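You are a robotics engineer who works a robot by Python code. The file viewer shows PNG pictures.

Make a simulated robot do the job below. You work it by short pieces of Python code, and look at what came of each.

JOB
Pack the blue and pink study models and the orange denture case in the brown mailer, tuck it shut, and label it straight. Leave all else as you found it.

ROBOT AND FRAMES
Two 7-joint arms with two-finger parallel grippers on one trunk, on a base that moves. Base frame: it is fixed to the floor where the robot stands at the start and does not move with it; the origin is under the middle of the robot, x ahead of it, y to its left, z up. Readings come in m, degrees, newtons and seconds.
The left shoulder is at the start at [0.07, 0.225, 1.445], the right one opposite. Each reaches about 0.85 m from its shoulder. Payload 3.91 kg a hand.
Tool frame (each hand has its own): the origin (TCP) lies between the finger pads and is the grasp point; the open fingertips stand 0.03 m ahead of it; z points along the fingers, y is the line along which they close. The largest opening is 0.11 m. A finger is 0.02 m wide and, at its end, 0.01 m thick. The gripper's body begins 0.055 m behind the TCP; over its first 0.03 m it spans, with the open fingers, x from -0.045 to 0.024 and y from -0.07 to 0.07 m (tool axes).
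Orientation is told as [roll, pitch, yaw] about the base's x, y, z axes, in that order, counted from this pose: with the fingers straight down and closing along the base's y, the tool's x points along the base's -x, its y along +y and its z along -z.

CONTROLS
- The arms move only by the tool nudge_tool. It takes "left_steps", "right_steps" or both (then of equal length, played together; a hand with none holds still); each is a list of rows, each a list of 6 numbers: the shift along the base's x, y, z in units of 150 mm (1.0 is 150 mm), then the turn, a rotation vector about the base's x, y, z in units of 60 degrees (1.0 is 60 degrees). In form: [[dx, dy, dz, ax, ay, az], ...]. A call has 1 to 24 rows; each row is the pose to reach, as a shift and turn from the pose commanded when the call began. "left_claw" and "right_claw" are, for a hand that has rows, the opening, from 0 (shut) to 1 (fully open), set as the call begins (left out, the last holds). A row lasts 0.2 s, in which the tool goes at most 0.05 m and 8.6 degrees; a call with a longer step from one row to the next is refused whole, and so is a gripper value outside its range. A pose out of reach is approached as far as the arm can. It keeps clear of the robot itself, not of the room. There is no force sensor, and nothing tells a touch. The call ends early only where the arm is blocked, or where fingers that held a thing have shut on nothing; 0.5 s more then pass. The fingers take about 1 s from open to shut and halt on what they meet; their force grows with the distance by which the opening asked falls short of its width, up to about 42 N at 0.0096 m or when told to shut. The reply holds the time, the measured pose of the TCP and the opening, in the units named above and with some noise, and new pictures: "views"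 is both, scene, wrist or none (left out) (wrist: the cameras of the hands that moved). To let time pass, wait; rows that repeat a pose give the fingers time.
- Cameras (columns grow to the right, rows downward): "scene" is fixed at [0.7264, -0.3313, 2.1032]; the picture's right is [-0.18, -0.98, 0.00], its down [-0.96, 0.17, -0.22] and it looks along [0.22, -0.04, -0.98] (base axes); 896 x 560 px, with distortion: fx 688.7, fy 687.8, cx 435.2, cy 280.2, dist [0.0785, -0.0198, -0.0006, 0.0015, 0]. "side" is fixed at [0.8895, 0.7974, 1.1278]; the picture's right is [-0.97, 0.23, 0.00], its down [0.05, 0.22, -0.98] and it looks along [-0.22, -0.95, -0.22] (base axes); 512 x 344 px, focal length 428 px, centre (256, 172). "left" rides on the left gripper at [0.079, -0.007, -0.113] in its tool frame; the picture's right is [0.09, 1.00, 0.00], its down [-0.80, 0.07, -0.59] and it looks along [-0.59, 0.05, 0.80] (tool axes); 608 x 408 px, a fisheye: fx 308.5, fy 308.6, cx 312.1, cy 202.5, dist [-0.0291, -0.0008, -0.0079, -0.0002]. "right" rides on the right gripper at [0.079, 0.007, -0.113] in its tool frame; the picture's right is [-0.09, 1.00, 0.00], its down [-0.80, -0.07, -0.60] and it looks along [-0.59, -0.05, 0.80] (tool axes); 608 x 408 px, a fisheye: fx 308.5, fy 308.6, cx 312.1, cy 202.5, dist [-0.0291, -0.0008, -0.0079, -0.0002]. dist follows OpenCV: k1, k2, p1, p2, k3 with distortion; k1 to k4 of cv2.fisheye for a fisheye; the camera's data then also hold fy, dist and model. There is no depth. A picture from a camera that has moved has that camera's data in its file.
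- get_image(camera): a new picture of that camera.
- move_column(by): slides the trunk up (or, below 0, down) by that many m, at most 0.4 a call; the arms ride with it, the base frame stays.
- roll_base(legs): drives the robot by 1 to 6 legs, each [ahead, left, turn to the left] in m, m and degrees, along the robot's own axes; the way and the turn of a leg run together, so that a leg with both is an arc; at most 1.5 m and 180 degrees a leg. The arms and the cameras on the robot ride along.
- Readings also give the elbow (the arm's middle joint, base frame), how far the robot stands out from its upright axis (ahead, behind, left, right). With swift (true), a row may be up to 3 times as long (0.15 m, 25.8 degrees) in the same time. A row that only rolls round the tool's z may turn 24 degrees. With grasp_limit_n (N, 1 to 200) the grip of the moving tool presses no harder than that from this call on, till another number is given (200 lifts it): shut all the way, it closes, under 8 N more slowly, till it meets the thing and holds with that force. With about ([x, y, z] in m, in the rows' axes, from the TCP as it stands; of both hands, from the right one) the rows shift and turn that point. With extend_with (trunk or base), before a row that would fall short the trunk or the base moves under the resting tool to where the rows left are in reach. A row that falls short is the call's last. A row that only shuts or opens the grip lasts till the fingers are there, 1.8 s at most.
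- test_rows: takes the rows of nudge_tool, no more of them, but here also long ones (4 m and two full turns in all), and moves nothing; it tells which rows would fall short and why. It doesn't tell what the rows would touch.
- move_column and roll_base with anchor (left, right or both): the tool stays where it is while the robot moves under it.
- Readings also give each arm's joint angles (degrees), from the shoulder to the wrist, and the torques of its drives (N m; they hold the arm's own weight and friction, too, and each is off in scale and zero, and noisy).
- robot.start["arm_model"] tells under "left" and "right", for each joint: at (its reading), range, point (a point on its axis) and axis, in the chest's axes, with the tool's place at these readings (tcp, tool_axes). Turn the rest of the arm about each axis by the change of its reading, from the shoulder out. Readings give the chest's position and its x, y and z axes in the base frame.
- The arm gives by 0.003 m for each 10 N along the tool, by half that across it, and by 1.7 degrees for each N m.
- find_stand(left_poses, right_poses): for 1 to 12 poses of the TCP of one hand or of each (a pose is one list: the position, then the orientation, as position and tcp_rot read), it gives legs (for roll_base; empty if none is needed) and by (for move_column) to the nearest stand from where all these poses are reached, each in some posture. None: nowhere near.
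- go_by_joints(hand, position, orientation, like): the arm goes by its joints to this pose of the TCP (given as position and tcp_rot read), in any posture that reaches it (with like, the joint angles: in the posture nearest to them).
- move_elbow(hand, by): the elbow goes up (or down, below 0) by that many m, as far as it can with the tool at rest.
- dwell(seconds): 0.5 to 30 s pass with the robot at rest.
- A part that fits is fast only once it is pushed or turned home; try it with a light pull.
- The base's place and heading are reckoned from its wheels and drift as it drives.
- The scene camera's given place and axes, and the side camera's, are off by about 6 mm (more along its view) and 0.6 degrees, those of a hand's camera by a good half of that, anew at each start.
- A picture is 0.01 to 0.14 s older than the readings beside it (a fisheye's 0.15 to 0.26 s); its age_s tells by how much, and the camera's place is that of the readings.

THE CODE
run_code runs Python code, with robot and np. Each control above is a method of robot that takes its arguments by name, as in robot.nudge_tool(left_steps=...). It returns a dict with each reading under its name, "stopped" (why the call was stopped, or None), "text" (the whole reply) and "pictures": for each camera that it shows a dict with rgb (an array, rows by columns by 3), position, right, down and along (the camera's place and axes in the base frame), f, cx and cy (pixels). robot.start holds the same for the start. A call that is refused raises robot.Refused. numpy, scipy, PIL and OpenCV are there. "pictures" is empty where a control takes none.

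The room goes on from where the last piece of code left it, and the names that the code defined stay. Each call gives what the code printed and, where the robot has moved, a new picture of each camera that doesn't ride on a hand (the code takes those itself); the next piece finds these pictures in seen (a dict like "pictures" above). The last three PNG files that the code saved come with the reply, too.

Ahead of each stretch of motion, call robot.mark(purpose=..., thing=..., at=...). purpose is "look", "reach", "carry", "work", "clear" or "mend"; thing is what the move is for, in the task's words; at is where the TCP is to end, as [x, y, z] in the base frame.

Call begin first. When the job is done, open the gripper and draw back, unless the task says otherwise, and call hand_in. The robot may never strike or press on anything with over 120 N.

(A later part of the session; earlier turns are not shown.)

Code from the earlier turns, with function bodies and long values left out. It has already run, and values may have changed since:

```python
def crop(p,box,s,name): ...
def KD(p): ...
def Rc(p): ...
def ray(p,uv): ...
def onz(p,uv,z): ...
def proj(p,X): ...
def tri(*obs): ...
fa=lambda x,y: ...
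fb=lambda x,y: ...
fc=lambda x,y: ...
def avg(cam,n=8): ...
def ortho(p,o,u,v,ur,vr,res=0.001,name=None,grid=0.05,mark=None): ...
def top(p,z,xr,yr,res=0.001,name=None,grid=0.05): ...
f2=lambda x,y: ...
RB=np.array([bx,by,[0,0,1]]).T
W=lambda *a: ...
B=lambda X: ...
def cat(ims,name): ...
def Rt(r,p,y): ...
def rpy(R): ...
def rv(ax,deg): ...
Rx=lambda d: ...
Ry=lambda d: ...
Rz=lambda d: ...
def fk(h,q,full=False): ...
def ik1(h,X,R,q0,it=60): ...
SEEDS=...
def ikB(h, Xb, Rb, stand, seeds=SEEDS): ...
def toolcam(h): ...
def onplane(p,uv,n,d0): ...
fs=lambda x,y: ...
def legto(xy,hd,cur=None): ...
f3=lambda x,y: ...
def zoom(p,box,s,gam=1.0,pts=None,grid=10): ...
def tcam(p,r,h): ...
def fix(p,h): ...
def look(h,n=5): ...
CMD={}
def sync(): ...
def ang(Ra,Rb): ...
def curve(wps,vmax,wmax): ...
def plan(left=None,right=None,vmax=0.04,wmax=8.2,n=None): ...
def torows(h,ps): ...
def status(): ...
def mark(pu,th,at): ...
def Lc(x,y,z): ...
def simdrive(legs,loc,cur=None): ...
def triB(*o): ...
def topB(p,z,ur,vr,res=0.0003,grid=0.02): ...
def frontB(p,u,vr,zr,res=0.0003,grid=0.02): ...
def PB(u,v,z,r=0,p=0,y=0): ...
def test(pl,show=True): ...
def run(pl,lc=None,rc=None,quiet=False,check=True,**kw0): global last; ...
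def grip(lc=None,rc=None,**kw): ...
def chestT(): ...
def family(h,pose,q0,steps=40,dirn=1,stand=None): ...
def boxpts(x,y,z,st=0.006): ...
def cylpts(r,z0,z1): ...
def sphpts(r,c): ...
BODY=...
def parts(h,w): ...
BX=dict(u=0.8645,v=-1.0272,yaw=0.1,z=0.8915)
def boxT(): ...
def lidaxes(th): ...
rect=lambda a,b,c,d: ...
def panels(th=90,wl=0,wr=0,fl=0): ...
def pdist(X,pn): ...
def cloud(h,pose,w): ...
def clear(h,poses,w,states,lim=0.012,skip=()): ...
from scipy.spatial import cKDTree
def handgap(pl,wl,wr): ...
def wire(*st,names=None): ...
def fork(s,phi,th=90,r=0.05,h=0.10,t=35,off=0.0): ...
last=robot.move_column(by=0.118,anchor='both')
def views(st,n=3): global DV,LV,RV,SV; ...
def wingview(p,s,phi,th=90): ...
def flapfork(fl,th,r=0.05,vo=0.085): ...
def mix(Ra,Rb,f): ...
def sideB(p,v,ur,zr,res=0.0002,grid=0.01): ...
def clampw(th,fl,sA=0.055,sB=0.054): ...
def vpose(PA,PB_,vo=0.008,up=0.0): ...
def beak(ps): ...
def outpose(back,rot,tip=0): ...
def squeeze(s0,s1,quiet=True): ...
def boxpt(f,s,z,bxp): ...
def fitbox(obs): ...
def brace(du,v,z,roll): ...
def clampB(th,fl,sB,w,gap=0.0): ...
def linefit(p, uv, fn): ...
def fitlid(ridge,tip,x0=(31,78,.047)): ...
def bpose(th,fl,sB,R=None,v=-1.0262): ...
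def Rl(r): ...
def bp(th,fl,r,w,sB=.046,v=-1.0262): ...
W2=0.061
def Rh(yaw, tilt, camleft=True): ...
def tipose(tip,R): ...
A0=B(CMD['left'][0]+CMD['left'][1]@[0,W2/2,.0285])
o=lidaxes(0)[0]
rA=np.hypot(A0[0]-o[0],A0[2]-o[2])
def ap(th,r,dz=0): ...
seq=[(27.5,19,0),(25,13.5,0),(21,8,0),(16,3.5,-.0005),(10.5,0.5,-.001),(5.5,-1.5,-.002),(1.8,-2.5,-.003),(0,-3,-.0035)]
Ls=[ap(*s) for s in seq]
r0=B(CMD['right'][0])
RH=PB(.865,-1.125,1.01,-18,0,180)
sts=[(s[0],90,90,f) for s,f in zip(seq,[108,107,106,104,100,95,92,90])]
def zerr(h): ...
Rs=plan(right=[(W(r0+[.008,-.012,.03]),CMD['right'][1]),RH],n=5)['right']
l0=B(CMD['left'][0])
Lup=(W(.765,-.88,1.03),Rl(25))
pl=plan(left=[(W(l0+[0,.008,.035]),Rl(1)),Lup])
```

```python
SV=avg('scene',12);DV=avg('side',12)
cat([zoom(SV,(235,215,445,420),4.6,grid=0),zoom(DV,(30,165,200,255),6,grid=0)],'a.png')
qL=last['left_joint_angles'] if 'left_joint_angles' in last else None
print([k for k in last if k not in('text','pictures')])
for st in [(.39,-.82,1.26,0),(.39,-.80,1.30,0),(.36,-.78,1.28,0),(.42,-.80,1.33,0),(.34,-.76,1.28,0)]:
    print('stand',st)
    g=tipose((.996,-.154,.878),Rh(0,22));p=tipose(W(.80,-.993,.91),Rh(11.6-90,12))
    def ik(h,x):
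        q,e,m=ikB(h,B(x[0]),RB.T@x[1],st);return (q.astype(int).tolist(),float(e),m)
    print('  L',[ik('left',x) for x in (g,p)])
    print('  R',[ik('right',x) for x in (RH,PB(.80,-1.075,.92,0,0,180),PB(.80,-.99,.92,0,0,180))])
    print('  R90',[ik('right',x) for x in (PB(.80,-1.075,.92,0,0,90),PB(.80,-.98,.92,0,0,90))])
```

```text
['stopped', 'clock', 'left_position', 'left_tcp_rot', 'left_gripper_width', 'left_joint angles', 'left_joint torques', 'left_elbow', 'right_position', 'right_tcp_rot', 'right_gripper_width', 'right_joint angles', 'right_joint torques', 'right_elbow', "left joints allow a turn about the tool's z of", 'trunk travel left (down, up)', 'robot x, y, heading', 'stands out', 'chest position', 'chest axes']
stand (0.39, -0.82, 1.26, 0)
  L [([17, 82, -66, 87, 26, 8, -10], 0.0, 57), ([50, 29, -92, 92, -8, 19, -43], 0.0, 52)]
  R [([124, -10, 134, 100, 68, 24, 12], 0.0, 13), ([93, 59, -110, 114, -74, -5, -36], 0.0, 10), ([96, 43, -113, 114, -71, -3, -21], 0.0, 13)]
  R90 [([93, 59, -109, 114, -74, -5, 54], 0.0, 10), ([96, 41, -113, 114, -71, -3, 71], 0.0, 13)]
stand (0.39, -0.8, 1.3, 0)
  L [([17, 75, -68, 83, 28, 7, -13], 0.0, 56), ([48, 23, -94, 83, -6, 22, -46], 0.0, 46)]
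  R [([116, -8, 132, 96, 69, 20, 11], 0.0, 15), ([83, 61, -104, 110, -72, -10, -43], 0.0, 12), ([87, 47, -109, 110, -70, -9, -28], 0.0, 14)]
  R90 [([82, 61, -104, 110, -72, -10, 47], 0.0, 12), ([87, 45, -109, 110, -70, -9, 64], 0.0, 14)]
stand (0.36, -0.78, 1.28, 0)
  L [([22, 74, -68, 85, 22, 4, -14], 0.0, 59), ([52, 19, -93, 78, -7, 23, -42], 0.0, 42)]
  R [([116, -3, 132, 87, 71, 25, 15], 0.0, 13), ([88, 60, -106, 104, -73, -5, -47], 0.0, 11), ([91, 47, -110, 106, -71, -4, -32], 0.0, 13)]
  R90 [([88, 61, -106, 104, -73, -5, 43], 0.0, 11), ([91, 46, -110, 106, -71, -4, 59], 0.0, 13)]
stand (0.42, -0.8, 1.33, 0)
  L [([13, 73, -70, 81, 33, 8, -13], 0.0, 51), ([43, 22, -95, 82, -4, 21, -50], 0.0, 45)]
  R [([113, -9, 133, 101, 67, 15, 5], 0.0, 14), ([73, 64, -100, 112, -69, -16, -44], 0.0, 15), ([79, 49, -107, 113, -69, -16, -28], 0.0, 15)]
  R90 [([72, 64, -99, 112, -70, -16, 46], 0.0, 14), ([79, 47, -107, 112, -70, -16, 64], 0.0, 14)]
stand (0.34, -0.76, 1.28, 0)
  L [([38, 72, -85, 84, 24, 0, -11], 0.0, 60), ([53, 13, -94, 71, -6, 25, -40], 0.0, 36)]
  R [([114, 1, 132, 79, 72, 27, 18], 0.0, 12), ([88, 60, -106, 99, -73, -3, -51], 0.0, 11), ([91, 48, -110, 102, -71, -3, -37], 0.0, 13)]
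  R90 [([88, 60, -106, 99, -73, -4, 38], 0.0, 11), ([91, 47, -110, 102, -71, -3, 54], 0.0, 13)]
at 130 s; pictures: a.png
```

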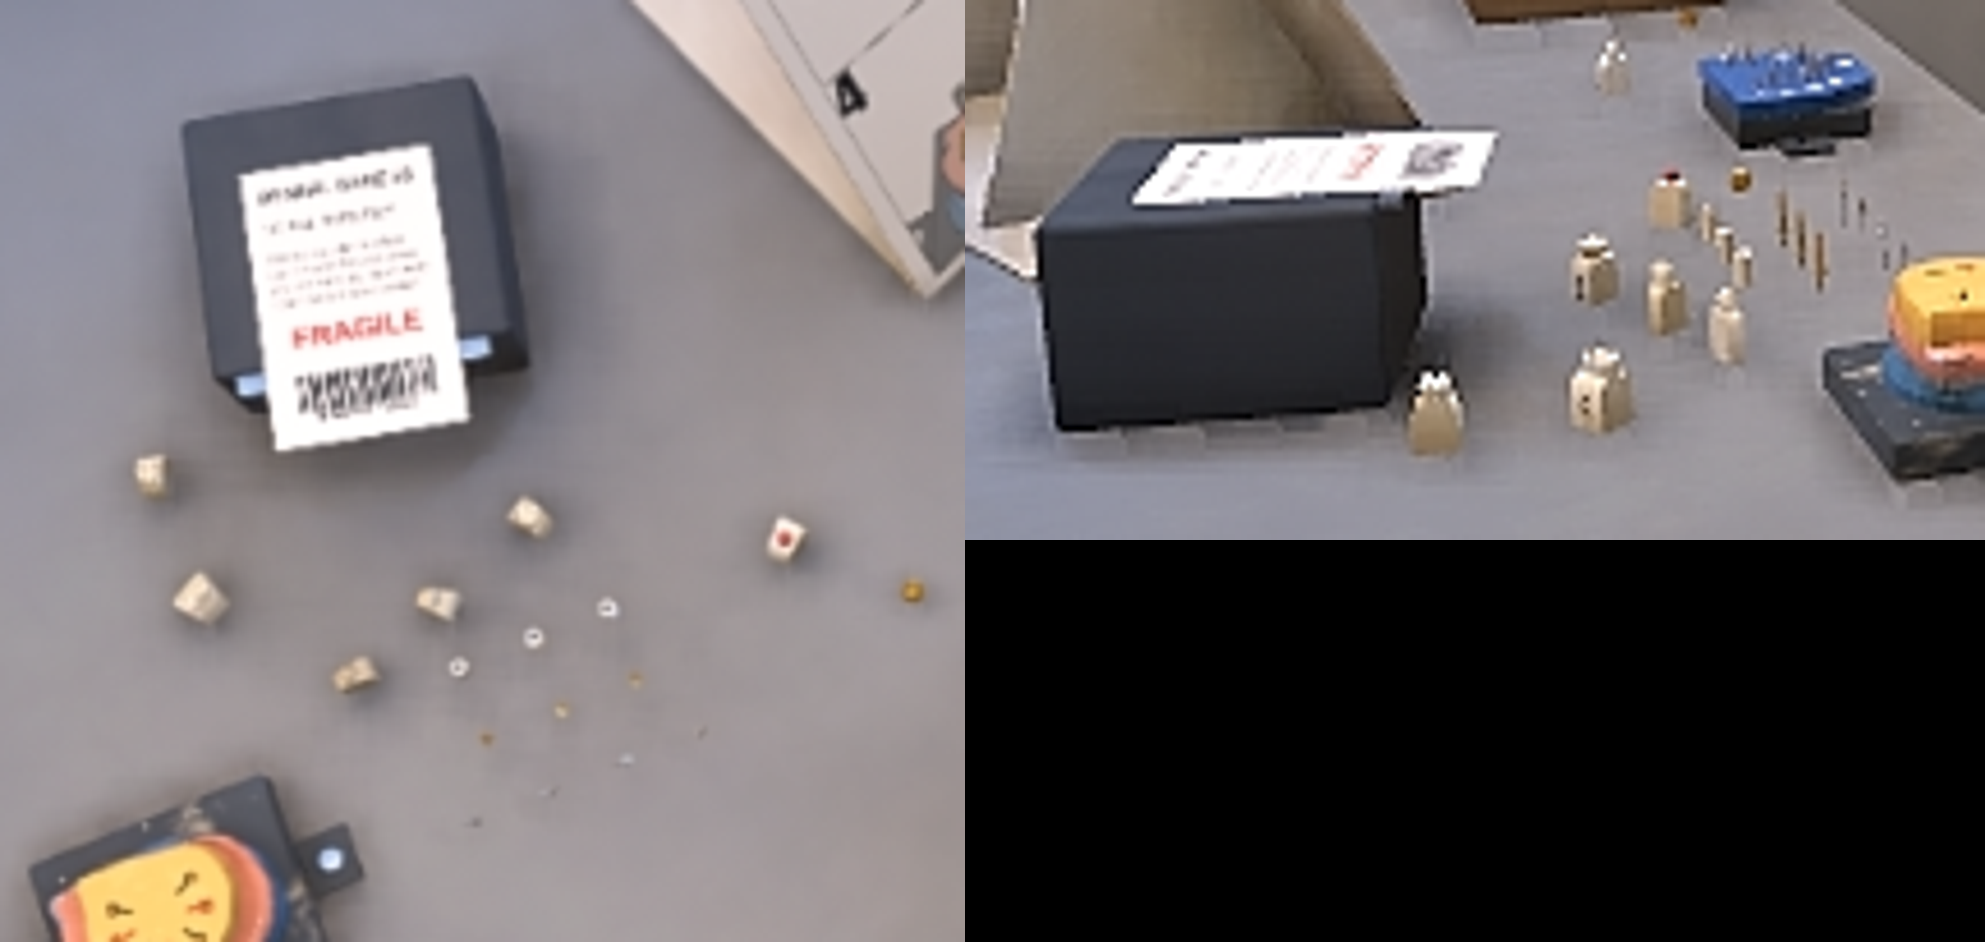

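```python
for st in [(.45,-.80,1.438,0),(.48,-.82,1.438,0),(.45,-.76,1.438,0),(.42,-.77,1.438,0),(.50,-.78,1.438,0),(.46,-.78,1.438,-10),(.46,-.78,1.438,10)]:
    print('stand',st)
    g=tipose((.996,-.154,.878),Rh(0,22));p=tipose(W(.80,-.993,.91),Rh(11.6-90,12))
    def ik(h,x):
        q,e,m=ikB(h,B(x[0]),RB.T@x[1],st,[last[h+'_joint angles']]+list(SEEDS[:0]));return (q.astype(int).tolist(),float(e),m)
    print('  L',[ik('left',x) for x in (g,p)])
    print('  R',[ik('right',x) for x in (RH,PB(.80,-1.075,.92,0,0,180),PB(.80,-.99,.92,0,0,180))])
print(last['stands out'],last['trunk travel left (down, up)'])
print({k:(v.min(0).round(3),v.max(0).round(3)) for k,v in BODY['left'].items()})
```

```text
stand (0.45, -0.8, 1.438, 0)
  L [([16, 54, -85, 53, 47, 14, -5], 0.0, 37), ([35, 12, -100, 60, 3, 33, -54], 0.0, 35)]
  R [([64, 71, -92, 97, -58, 6, -67], 0.0, 26), ([50, 60, -92, 102, -56, -26, -56], 0.0, 28), ([53, 47, -96, 101, -60, -30, -43], 0.0, 24)]
stand (0.48, -0.82, 1.438, 0)
  L [([12, 56, -83, 52, 50, 16, -3], 0.0, 34), ([32, 18, -100, 67, 4, 30, -57], 0.0, 41)]
  R [([61, 74, -91, 104, -56, 2, -64], 0.0, 28), ([47, 60, -92, 107, -55, -30, -53], 0.0, 29), ([51, 46, -97, 105, -61, -34, -38], 0.0, 23)]
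stand (0.45, -0.76, 1.438, 0)
  L [([16, 55, -85, 60, 46, 9, -10], 0.0, 38), ([34, 6, -99, 54, 3, 32, -54], 0.0, 29)]
  R [([64, 74, -92, 92, -58, 9, -73], 0.0, 26), ([49, 65, -91, 100, -54, -23, -62], 0.0, 30), ([52, 54, -94, 102, -58, -28, -49], 0.0, 26)]
stand (0.42, -0.77, 1.438, 0)
  L [([20, 52, -86, 54, 44, 11, -8], 0.0, 40), ([36, 4, -99, 49, 3, 36, -52], 0.0, 27)]
  R [([67, 68, -94, 87, -60, 10, -72], 0.0, 24), ([52, 60, -92, 95, -56, -21, -61], 0.0, 28), ([55, 49, -95, 97, -60, -25, -48], 0.0, 24)]
stand (0.5, -0.78, 1.438, 0)
  L [([9, 58, -83, 62, 52, 11, -10], 0.0, 32), ([30, 13, -100, 65, 4, 27, -59], 0.0, 36)]
  R [([59, 81, -90, 104, -55, 5, -70], 0.0, 29), ([43, 68, -91, 109, -51, -29, -59], 0.0, 33), ([47, 55, -94, 110, -58, -35, -45], 0.0, 26)]
stand (0.46, -0.78, 1.438, -10)
  L [([2, 59, -81, 57, 58, 7, -1], 0.0, 26), ([32, 20, -98, 67, 11, 27, -52], 0.0, 43)]
  R [([71, 58, -97, 89, -61, 8, -71], 0.0, 23), ([55, 50, -95, 96, -59, -24, -60], 0.0, 25), ([57, 39, -99, 96, -62, -28, -47], 0.0, 22)]
stand (0.46, -0.78, 1.438, 10)
  L [([25, 49, -87, 56, 38, 15, -14], 0.0, 46), ([34, -1, -101, 49, -5, 36, -59], 0.0, 22)]
  R [([55, 90, -90, 103, -49, 9, -69], 0.0, 35), ([40, 76, -90, 109, -45, -24, -58], 0.0, 35), ([44, 64, -91, 110, -53, -31, -45], 0.0, 31)]
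[0.644, 0.265, 0.487, 0.43] [-0.933, 0.007]
{'body': (array([-0.046, -0.058, -0.103]), array([ 0.024,  0.058, -0.056])), 'wrist': (array([-0.058, -0.058, -0.248]), array([ 0.058,  0.058, -0.103])), 'cam': (array([ 0.045, -0.024, -0.146]), array([ 0.104,  0.024, -0.1  ]))}
at 130 s; pictures: none, as the robot has not moved
```

```python
RV0=look('right',6)
leg=legto(W(.455,-.80,0)[:2],11.6);print(leg)
mark('reach','label',CMD['left'][0]+W(.13,.215,0))
last=robot.roll_base(legs=[leg],anchor='right');print(last['text'][:300]);
CMDr=CMD['right'];sync();status();print(last['robot x, y, heading'])
views((0,90,90,90))
```

```text
[0.12993310524471471, 0.21489270562663726, 0.0]
clock: 136.2
left_position: [1.0089, -0.478, 1.0311]
left_tcp_rot: [24.9, 0.2, -77.9]
left_gripper_width: 0.0609
left_joint angles: [70.1, 43.9, -100.8, 113.2, -59.2, -45.3, 59.8]
left_joint torques: [12.55, 1.63, 6.04, 2.16, 0.28, -0.24, 0.0]
left_elbow: [0.7964, -0.2341, 1.3592]
right_position: [1
t 136.2 stopped None chest [ 0.4566 -0.8098  1.4393]
left W [ 1.0089 -0.478   1.0311] B [ 0.8922 -0.6711  1.0311] rpyB [ 24.9   0.2 -89.5] err [0. 0. 0.] 0.0 w 0.0609 
   q [70.1, 43.9, -100.8, 113.2, -59.2, -45.3, 59.8] elbowB [ 0.7331 -0.3895  1.3592] 
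   tq [12.55, 1.63, 6.04, 2.16, 0.28, -0.24, 0.0]
right W [ 1.0708 -0.9335  1.0097] B [ 0.8612 -1.1297  1.0097] rpyB [-18.2   0.3 180. ] err [0. 0. 0.] 0.0 w 0.0746 
   q [95.2, 68.4, -131.8, 100.1, -43.7, 11.3, -59.7] elbowB [ 0.6488 -1.305   1.4426] 
   tq [11.57, -1.37, 7.51, -0.28, 0.43, 0.34, 0.06]
[0.606, -0.7024, 11.7]
at 136 s; pictures: scene, side, a.png, b.png, c.png
```

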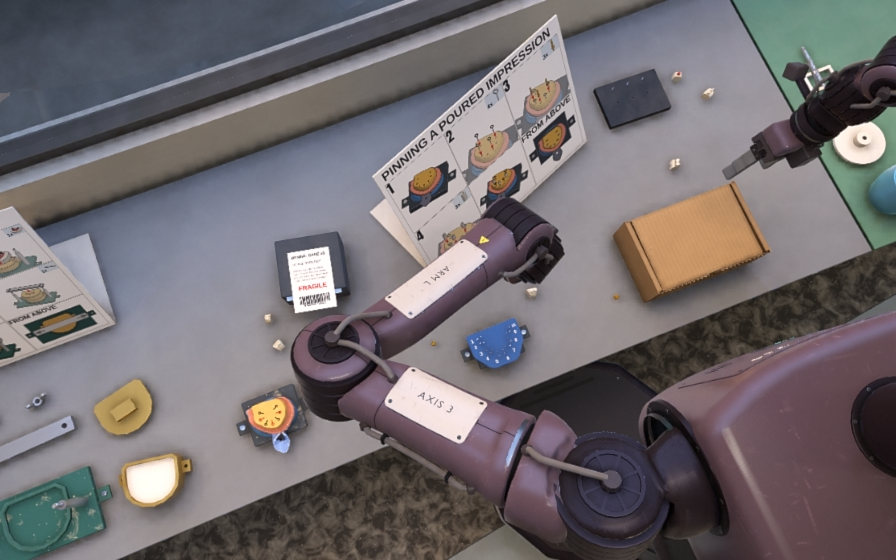

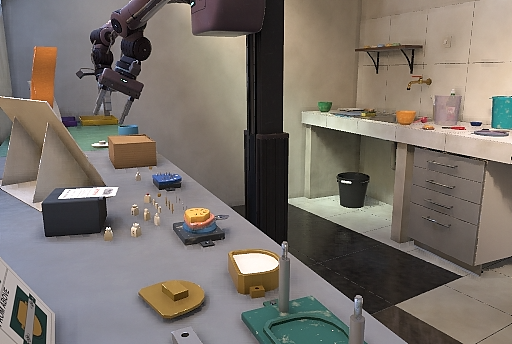

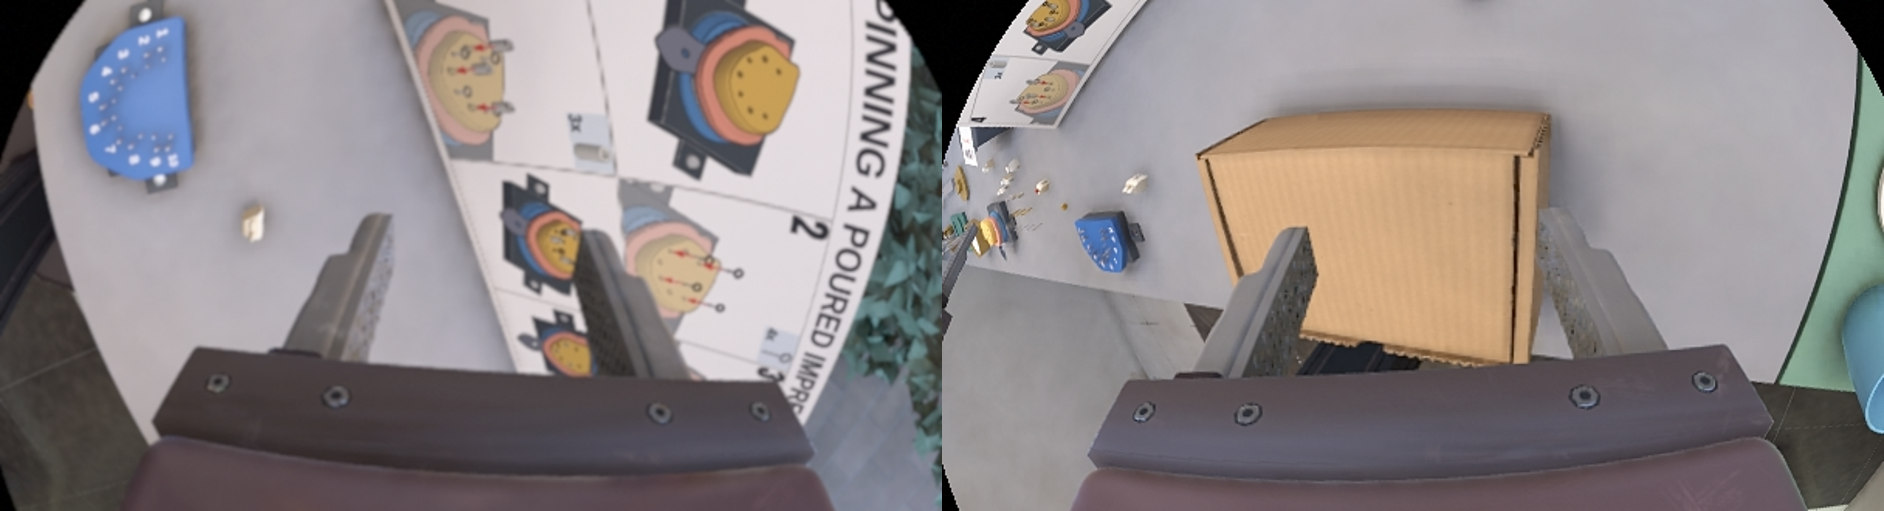

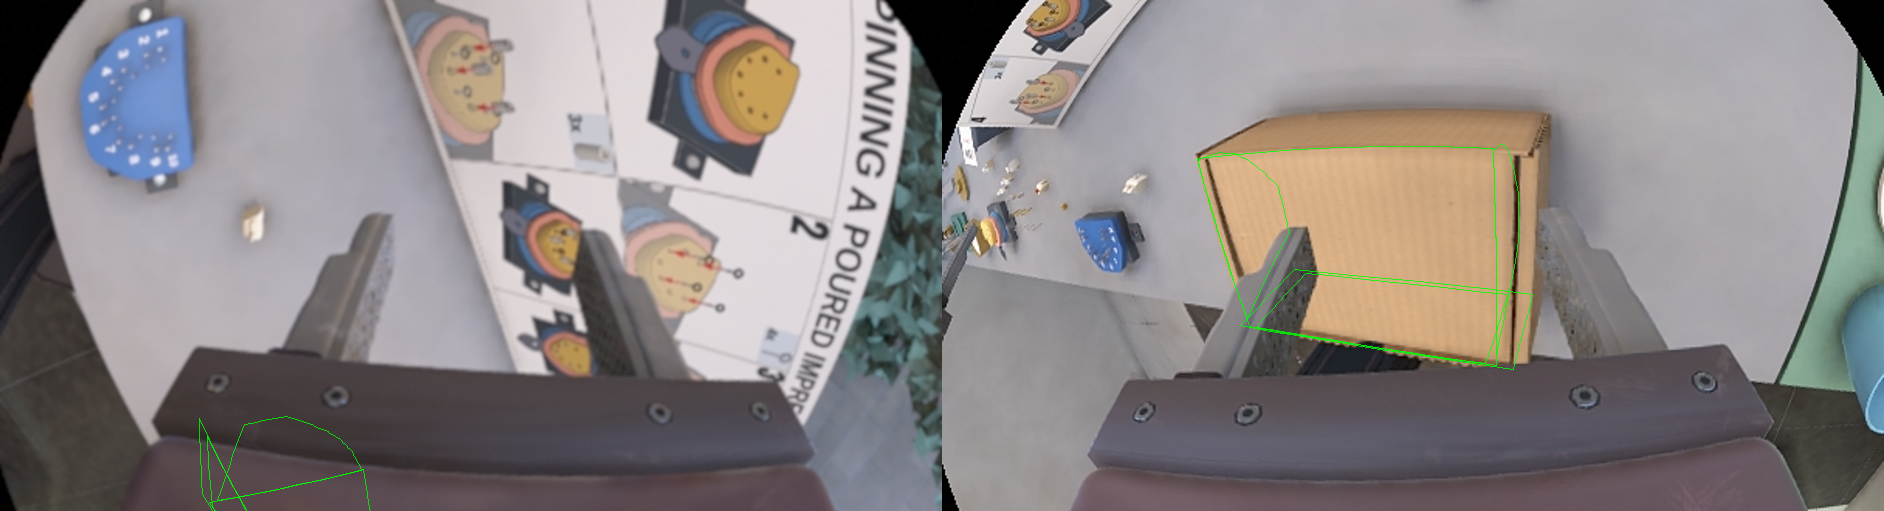

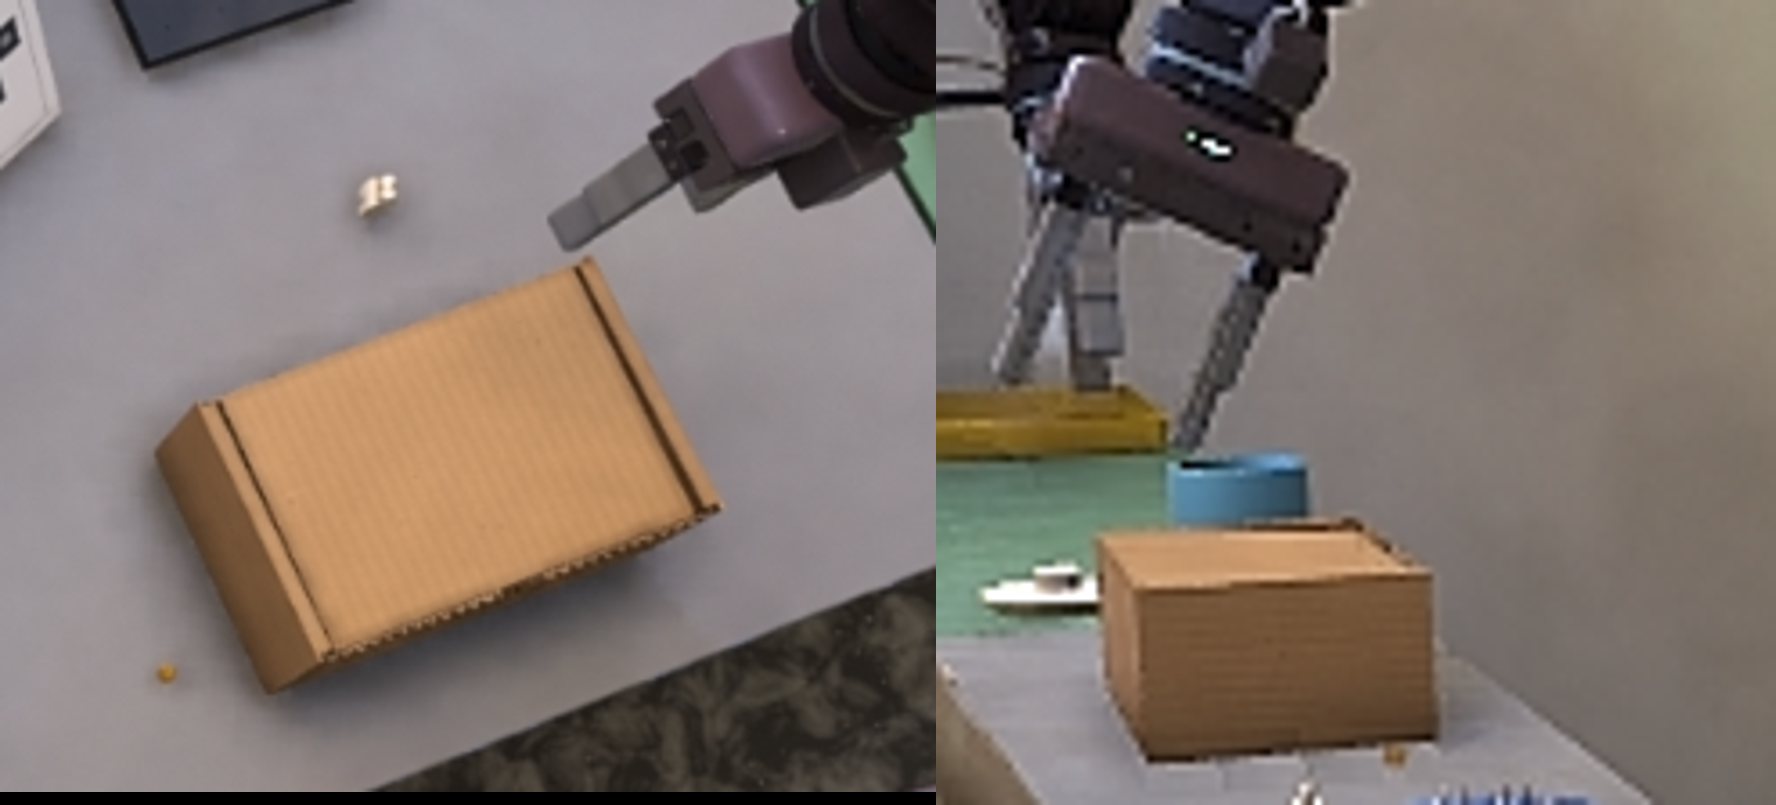

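```python
BX['v']-=.0065;BX['u']-=.003
pre=tipose((.938,-.160,.925),Rh(0,27))
pl=plan(left=[(np.array([.94,-.32,1.005]),mix(CMD['left'][1],pre[1],.55)),pre])
# clearance from the sign (a leaning rectangle)
s0=np.array([.92,-.585,.8025]);s1=np.array([1.07,-.97,.8025]);s2=np.array([1.057,-.53,1.06])
SIGN=np.array([s0+(s1-s0)*a+(s2-s0)*b for a in np.linspace(0,1,40) for b in np.linspace(0,1,30)]);ST=cKDTree(SIGN)
def signgap(h,ps,w): print('sign gap',round(min(ST.query(np.vstack(list(cloud(h,p,w).values())))[0].min() for p in ps),3))
signgap('left',pl['left'],.06)
mark('reach','label',pre[0])
run(pl,lc=.028)
L1=look('left',8);DV=avg('side',6)
cat([zoom(L1,(0,0,608,408),2,grid=0,gam=.9),zoom(DV,(20,100,260,270),3.2,grid=0)],'a.png')
```

```text
sign gap 0.108
t 138.7 stopped None chest [ 0.456  -0.8089  1.4415]
left W [ 0.9115 -0.158   0.9368] B [ 0.8611 -0.3381  0.9368] rpyB [  63.     0.1 -101.7] err [-0.7  2.  -1.4] 0.1 w 0.0277 
   q [37.1, 70.1, -120.1, 73.9, 54.8, 1.8, -0.8] elbowB [ 0.5835 -0.305   1.3427] 
   tq [6.45, 13.42, 2.1, -0.56, 1.64, -0.04, -0.01]
right W [ 1.0747 -0.9319  1.0082] B [ 0.8654 -1.129   1.0082] rpyB [-18.2   0.3 180. ] err [ 3.9  1.6 -1.5] 0.0 w 0.0746 
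   q [95.0, 68.1, -131.8, 99.9, -43.5, 11.5, -59.6] elbowB [ 0.6528 -1.3056  1.4388] 
   tq [12.29, -0.62, 7.4, 0.1, 0.36, 0.29, 0.01]
at 139 s; pictures: scene, side, a.png
```

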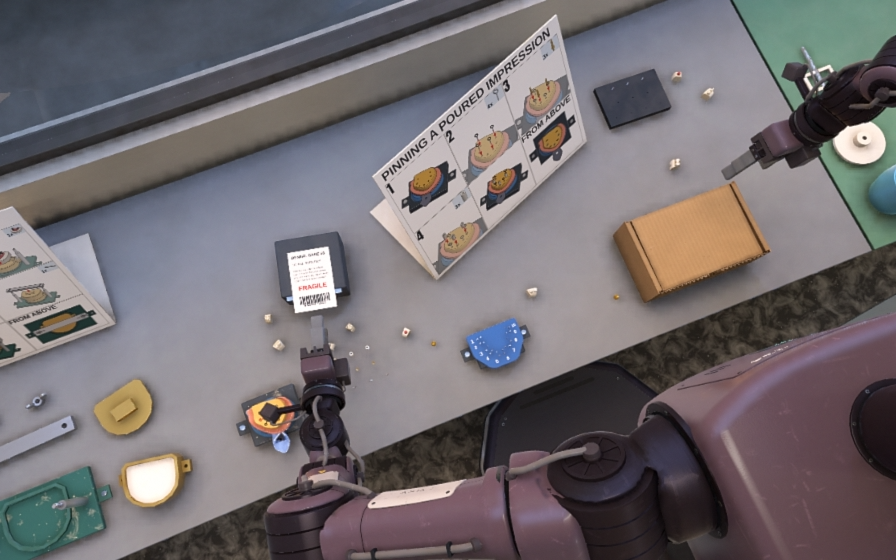

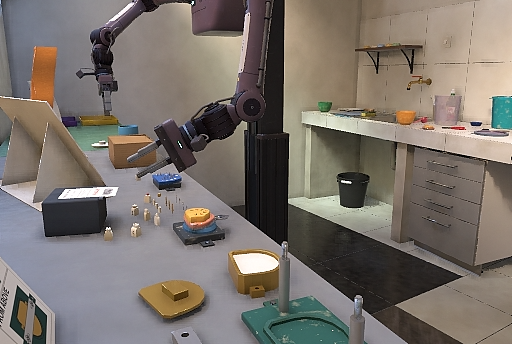

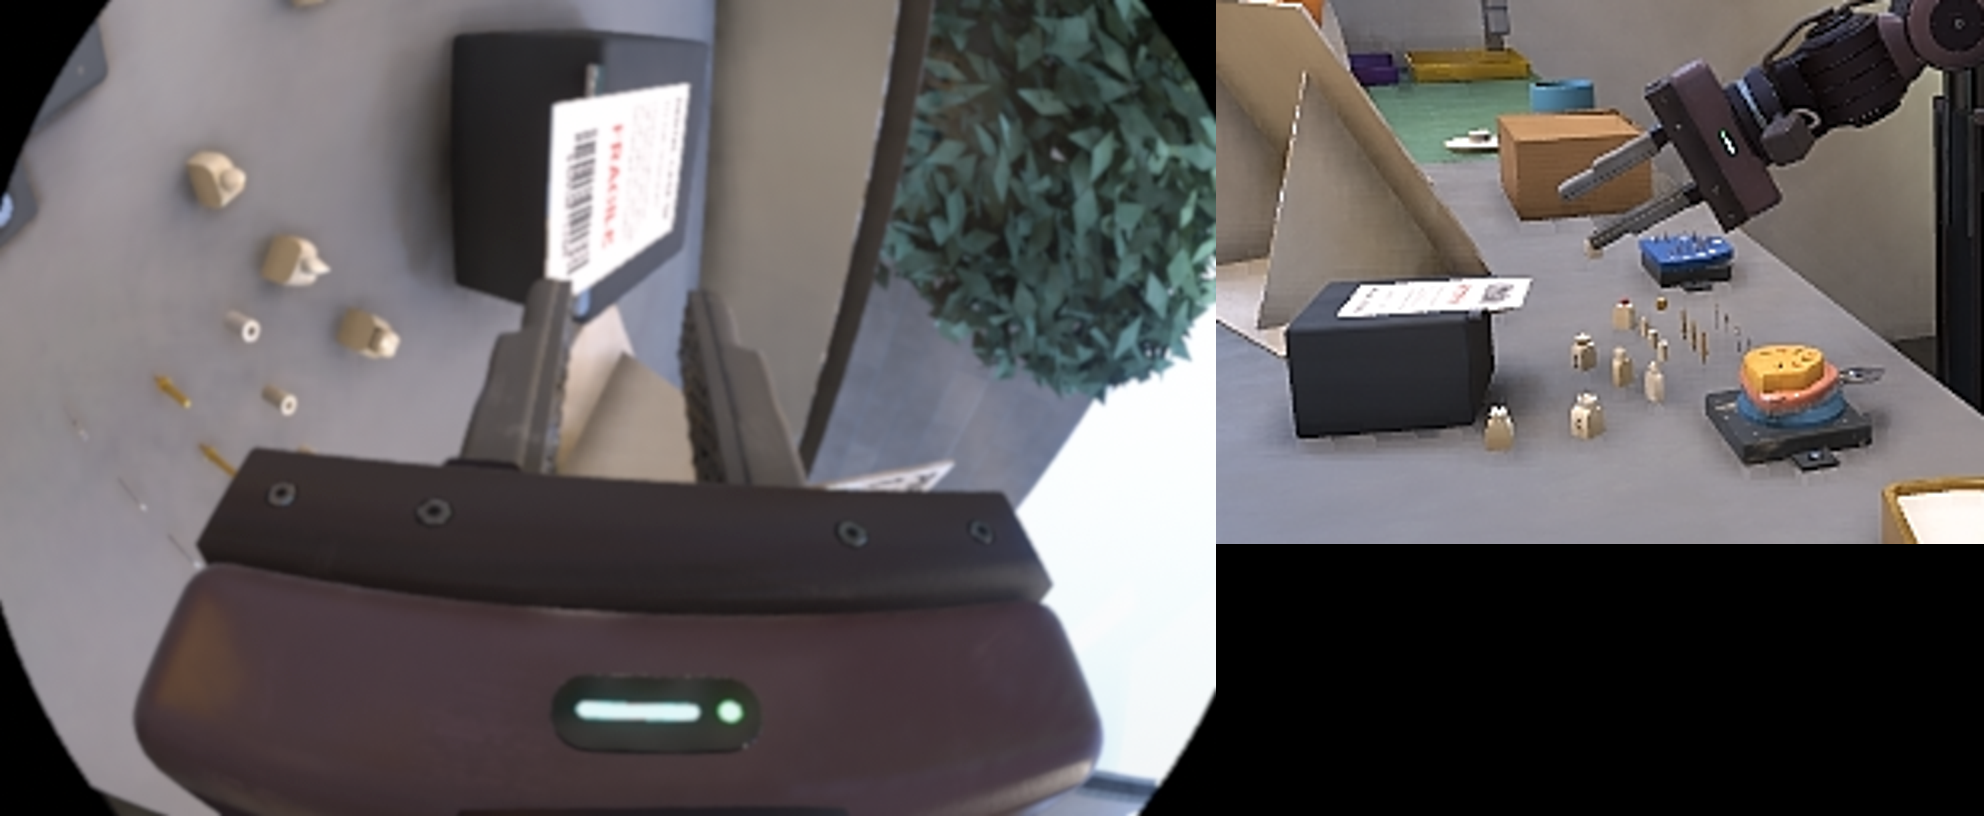

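```python
SV=avg('scene',10);DV=avg('side',10)
cat([zoom(L1,(210,0,380,180),6,grid=10,gam=.8)],'a.png')
cat([zoom(DV,(30,135,200,245),9,grid=10)],'b.png')
cat([zoom(SV,(260,225,380,375),7,grid=10)],'c.png')
```

```text
at 139 s; pictures: a.png, b.png, c.png
```

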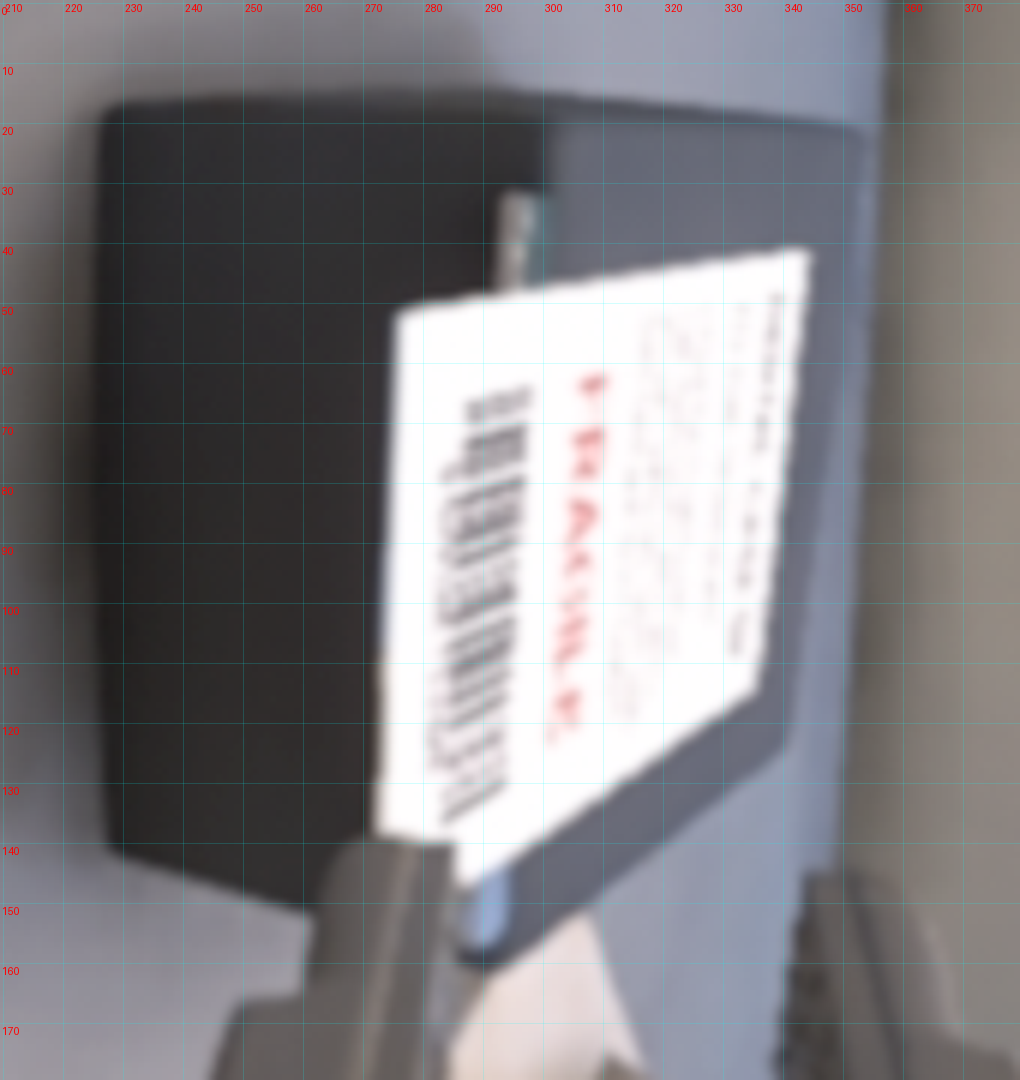

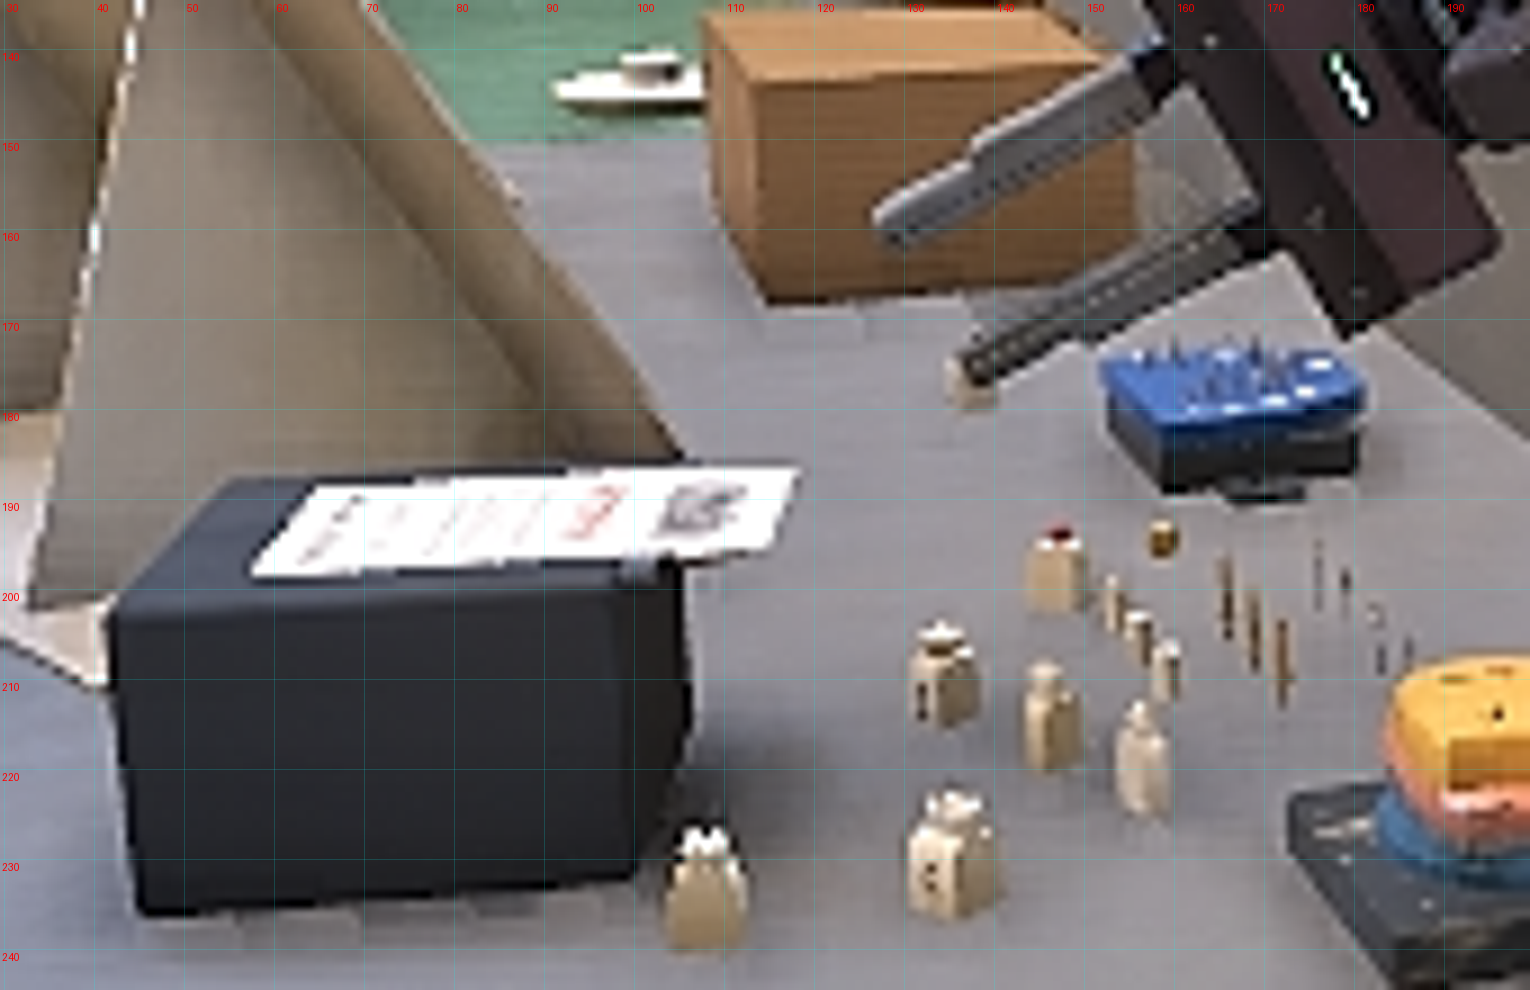

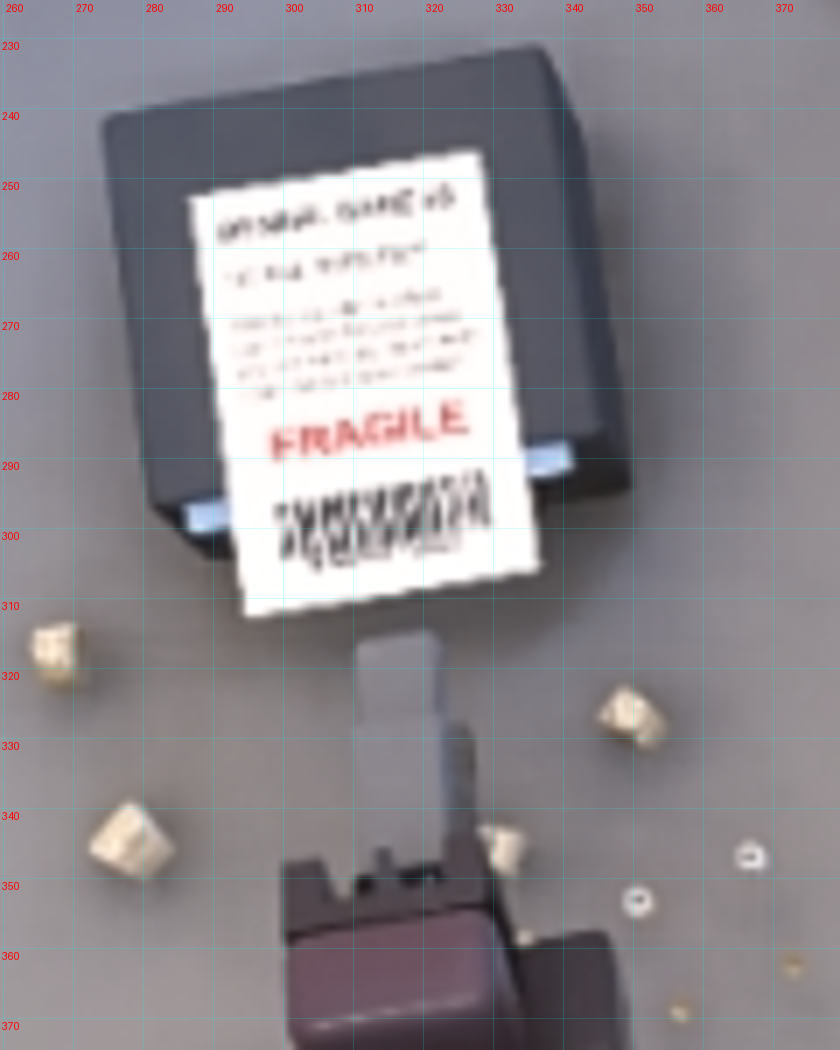

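```python
def px(x,y,box,s): return (box[0]+x/s-.5,box[1]+y/s-.5)
a=lambda x,y:px(x,y,(210,0),6);b=lambda x,y:px(x,y,(30,135),9);c=lambda x,y:px(x,y,(260,225),7)
X,R=L1['tcp'],L1['Rtool'];w=.0277
ft=X+R@[0,w/2+.007,.029]
f2,e=tri((SV,c(397,636)),(DV,b(877,215)));print('finger',ft,f2,e)
def shifted(p,uv,Xt):
    o_,d=ray(p,uv);q=dict(p);m=(Xt-o_)-d*((Xt-o_)@d);q['position']=np.array(p['position'])+m;print(' shift',m);return q
SVs=shifted(SV,c(397,636),ft);DVs=shifted(DV,b(877,215),ft)
cor={'NL':[a(396,311),b(770,550),c(245,618)],'FL':[a(811,248),b(250,577),c(189,197)],'FR':[a(758,692),b(316,487),c(479,150)],'NR':[None,b(801,466),c(541,570)]}
LC={}
for k,(p,q,r) in cor.items():
    print(k,'fixed',tri((DVs,q),(SVs,r)),end=' ')
    if p: print('hand+scene',tri((L1,p),(SVs,r)),'all',tri((L1,p),(SVs,r),(DVs,q)))
    LC[k]=tri((DVs,q),(SVs,r))[0]
print()
print('disp front foot',onz(L1,a(102,110),.8025),onz(L1,a(108,850),.8025))
print('roller front',onz(SVs,c(188,535),.872),onz(SVs,c(572,472),.872))
print('die tops',tri((SVs,c(500,842)),(DVs,b(1045,662))),tri((SVs,c(627,710)),(DVs,b(942,624))),tri((L1,(238/2,181/2)),(DVs,b(1140,702))),tri((L1,(325/2,268/2)),(DVs,b(1045,662))))
print('rail low corner',onplane(DVs,b(1352,338),X+R@[.012,0,0],R[:,0]), X+R@[.012,-.058,-.056])
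```

```text
finger [ 0.9473 -0.1594  0.9416] [ 0.9589 -0.1687  0.949 ] [0.0015, 0.0015]
 shift [-0.0142  0.0084 -0.0017]
 shift [-0.0095  0.0009 -0.0086]
NL fixed (array([ 0.9731, -0.1119,  0.872 ]), [0.0, 0.0]) hand+scene (array([ 0.9724, -0.113 ,  0.8738]), [0.0009, 0.0009]) all (array([ 0.9731, -0.1129,  0.8724]), [0.0013, 0.001, 0.0007])
FL fixed (array([ 1.0866, -0.1128,  0.8728]), [0.0006, 0.0006]) hand+scene (array([ 1.0865, -0.1132,  0.8746]), [0.0002, 0.0002]) all (array([ 1.0866, -0.1131,  0.8736]), [0.001, 0.0004, 0.0011])
FR fixed (array([ 1.0861, -0.1894,  0.8738]), [0.0, 0.0]) hand+scene (array([ 1.0856, -0.1897,  0.8753]), [0.0001, 0.0001]) all (array([ 1.0861, -0.1897,  0.8744]), [0.0007, 0.0003, 0.0006])
NR fixed (array([ 0.9719, -0.1887,  0.8726]), [0.0, 0.0]) 
disp front foot [ 1.0052 -0.0943  0.8025] [ 1.0053 -0.2087  0.8025]
roller front [ 0.9974 -0.1003  0.872 ] [ 0.9962 -0.2004  0.872 ]
die tops (array([ 0.9127, -0.162 ,  0.8247]), [0.0016, 0.0016]) (array([ 0.9405, -0.2005,  0.8252]), [0.0004, 0.0004]) (array([ 0.8907, -0.124 ,  0.8246]), [0.0005, 0.0005]) (array([ 0.915 , -0.1605,  0.8261]), [0.001, 0.001])
rail low corner [ 0.1018 -6.2022 -2.5768] [ 0.8358 -0.1473  0.91  ]
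at 139 s; pictures: none, as the robot has not moved
```

```python
G=tipose((.9912,-.1515,.8745),Rh(-.4,16))
pl=plan(left=[tipose((.953,-.154,.890),Rh(-.3,20)),tipose((.970,-.152,.8765),Rh(-.4,17)),G],vmax=.02)
for p in pl['left']:
    body=p[0]+BODY['left']['body']@p[1].T;print((p[0]+p[1][:,2]*.029).round(4),'low',body[body[:,2].argmin()].round(4))
bd=np.array([[.012,-.058,-.056],[.012,.058,-.056],[.024,.058,-.103],[.024,-.058,-.103],[.012,-.058,-.056]])
i1=zoom(DVs,(90,110,240,245),6,grid=0,pts=[X+bd@R.T])
q=proj(DVs,(X+bd@R.T)[:1])[0];print(q,b(1352,338));assert abs(q[1]-b(1352,338)[1])<2
mark('reach','label',G[0])
run(pl)
L2=look('left',6);DV=avg('side',6);SV=avg('scene',6)
cat([zoom(L2,(150,0,480,260),3,grid=0,gam=.8),zoom(DV,(30,135,200,245),6,grid=0)],'a.png')
cat([i1,zoom(SV,(260,225,380,375),5.4,grid=0)],'b.png')
```

```text
[ 0.9394 -0.1586  0.9172] low [ 0.8377 -0.1345  0.9018]
[ 0.9451 -0.156   0.9025] low [ 0.8443 -0.1317  0.882 ]
[ 0.9537 -0.1538  0.889 ] low [ 0.8542 -0.1293  0.8632]
[ 0.9659 -0.1522  0.8779] low [ 0.8674 -0.1276  0.8484]
[ 0.9826 -0.1516  0.8747] low [ 0.8845 -0.1749  0.843 ]
[ 0.9912 -0.1515  0.8745] low [ 0.8933 -0.1748  0.8422]
[179.5514 171.1579] (179.72222222222223, 172.05555555555554)
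t 140.3 stopped None chest [ 0.4564 -0.809   1.4415]
left W [ 0.9641 -0.1487  0.8811] B [ 0.9145 -0.3395  0.8811] rpyB [  73.7   -0.1 -101.9] err [ 0.8  2.6 -1.4] 0.3 w 0.0277 
   q [19.1, 39.5, -105.2, 21.9, 66.3, 8.9, 18.5] elbowB [ 0.5961 -0.4047  1.2099] 
   tq [7.65, 13.12, 1.11, -3.0, 1.68, -0.35, -0.02]
right W [ 1.075  -0.932   1.0082] B [ 0.8656 -1.1291  1.0082] rpyB [-18.2   0.3 180. ] err [ 4.2  1.5 -1.5] 0.0 w 0.0746 
   q [95.0, 68.1, -131.8, 99.9, -43.5, 11.4, -59.6] elbowB [ 0.6528 -1.3056  1.4388] 
   tq [12.27, -0.25, 7.39, 0.33, 0.36, 0.24, 0.0]
at 140 s; pictures: scene, side, b.png
```

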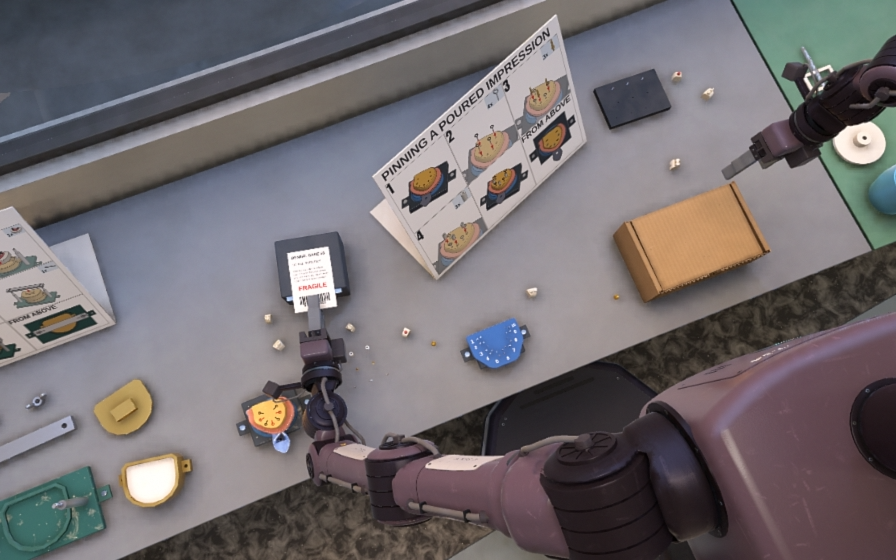

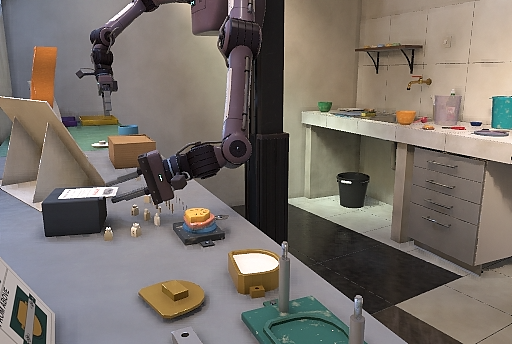

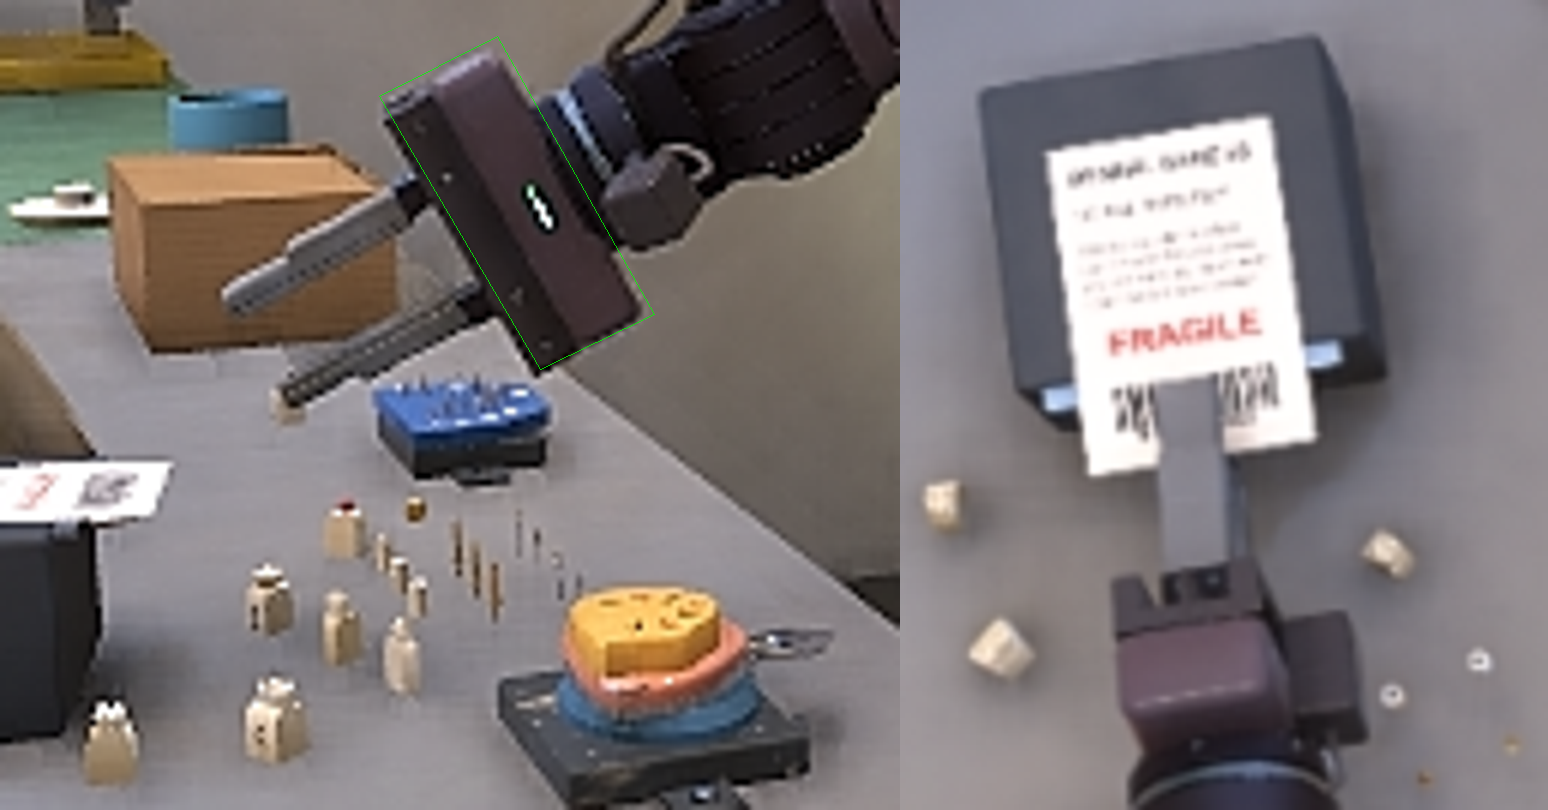

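```python
LAB=np.array([[.9728,-.1128,.8735],[1.0866,-.1131,.874],[1.086,-.1895,.874],[.9722,-.189,.8735],[.9728,-.1128,.8735]])
cat([zoom(L2,(150,0,480,260),3,grid=0,gam=.8,pts=[np.vstack([np.linspace(p,q,8) for p,q in zip(LAB,LAB[1:])])]),zoom(DV,(30,135,200,245),6,grid=0)],'d.png')
```

```text
at 140 s; pictures: none, as the robot has not moved
```

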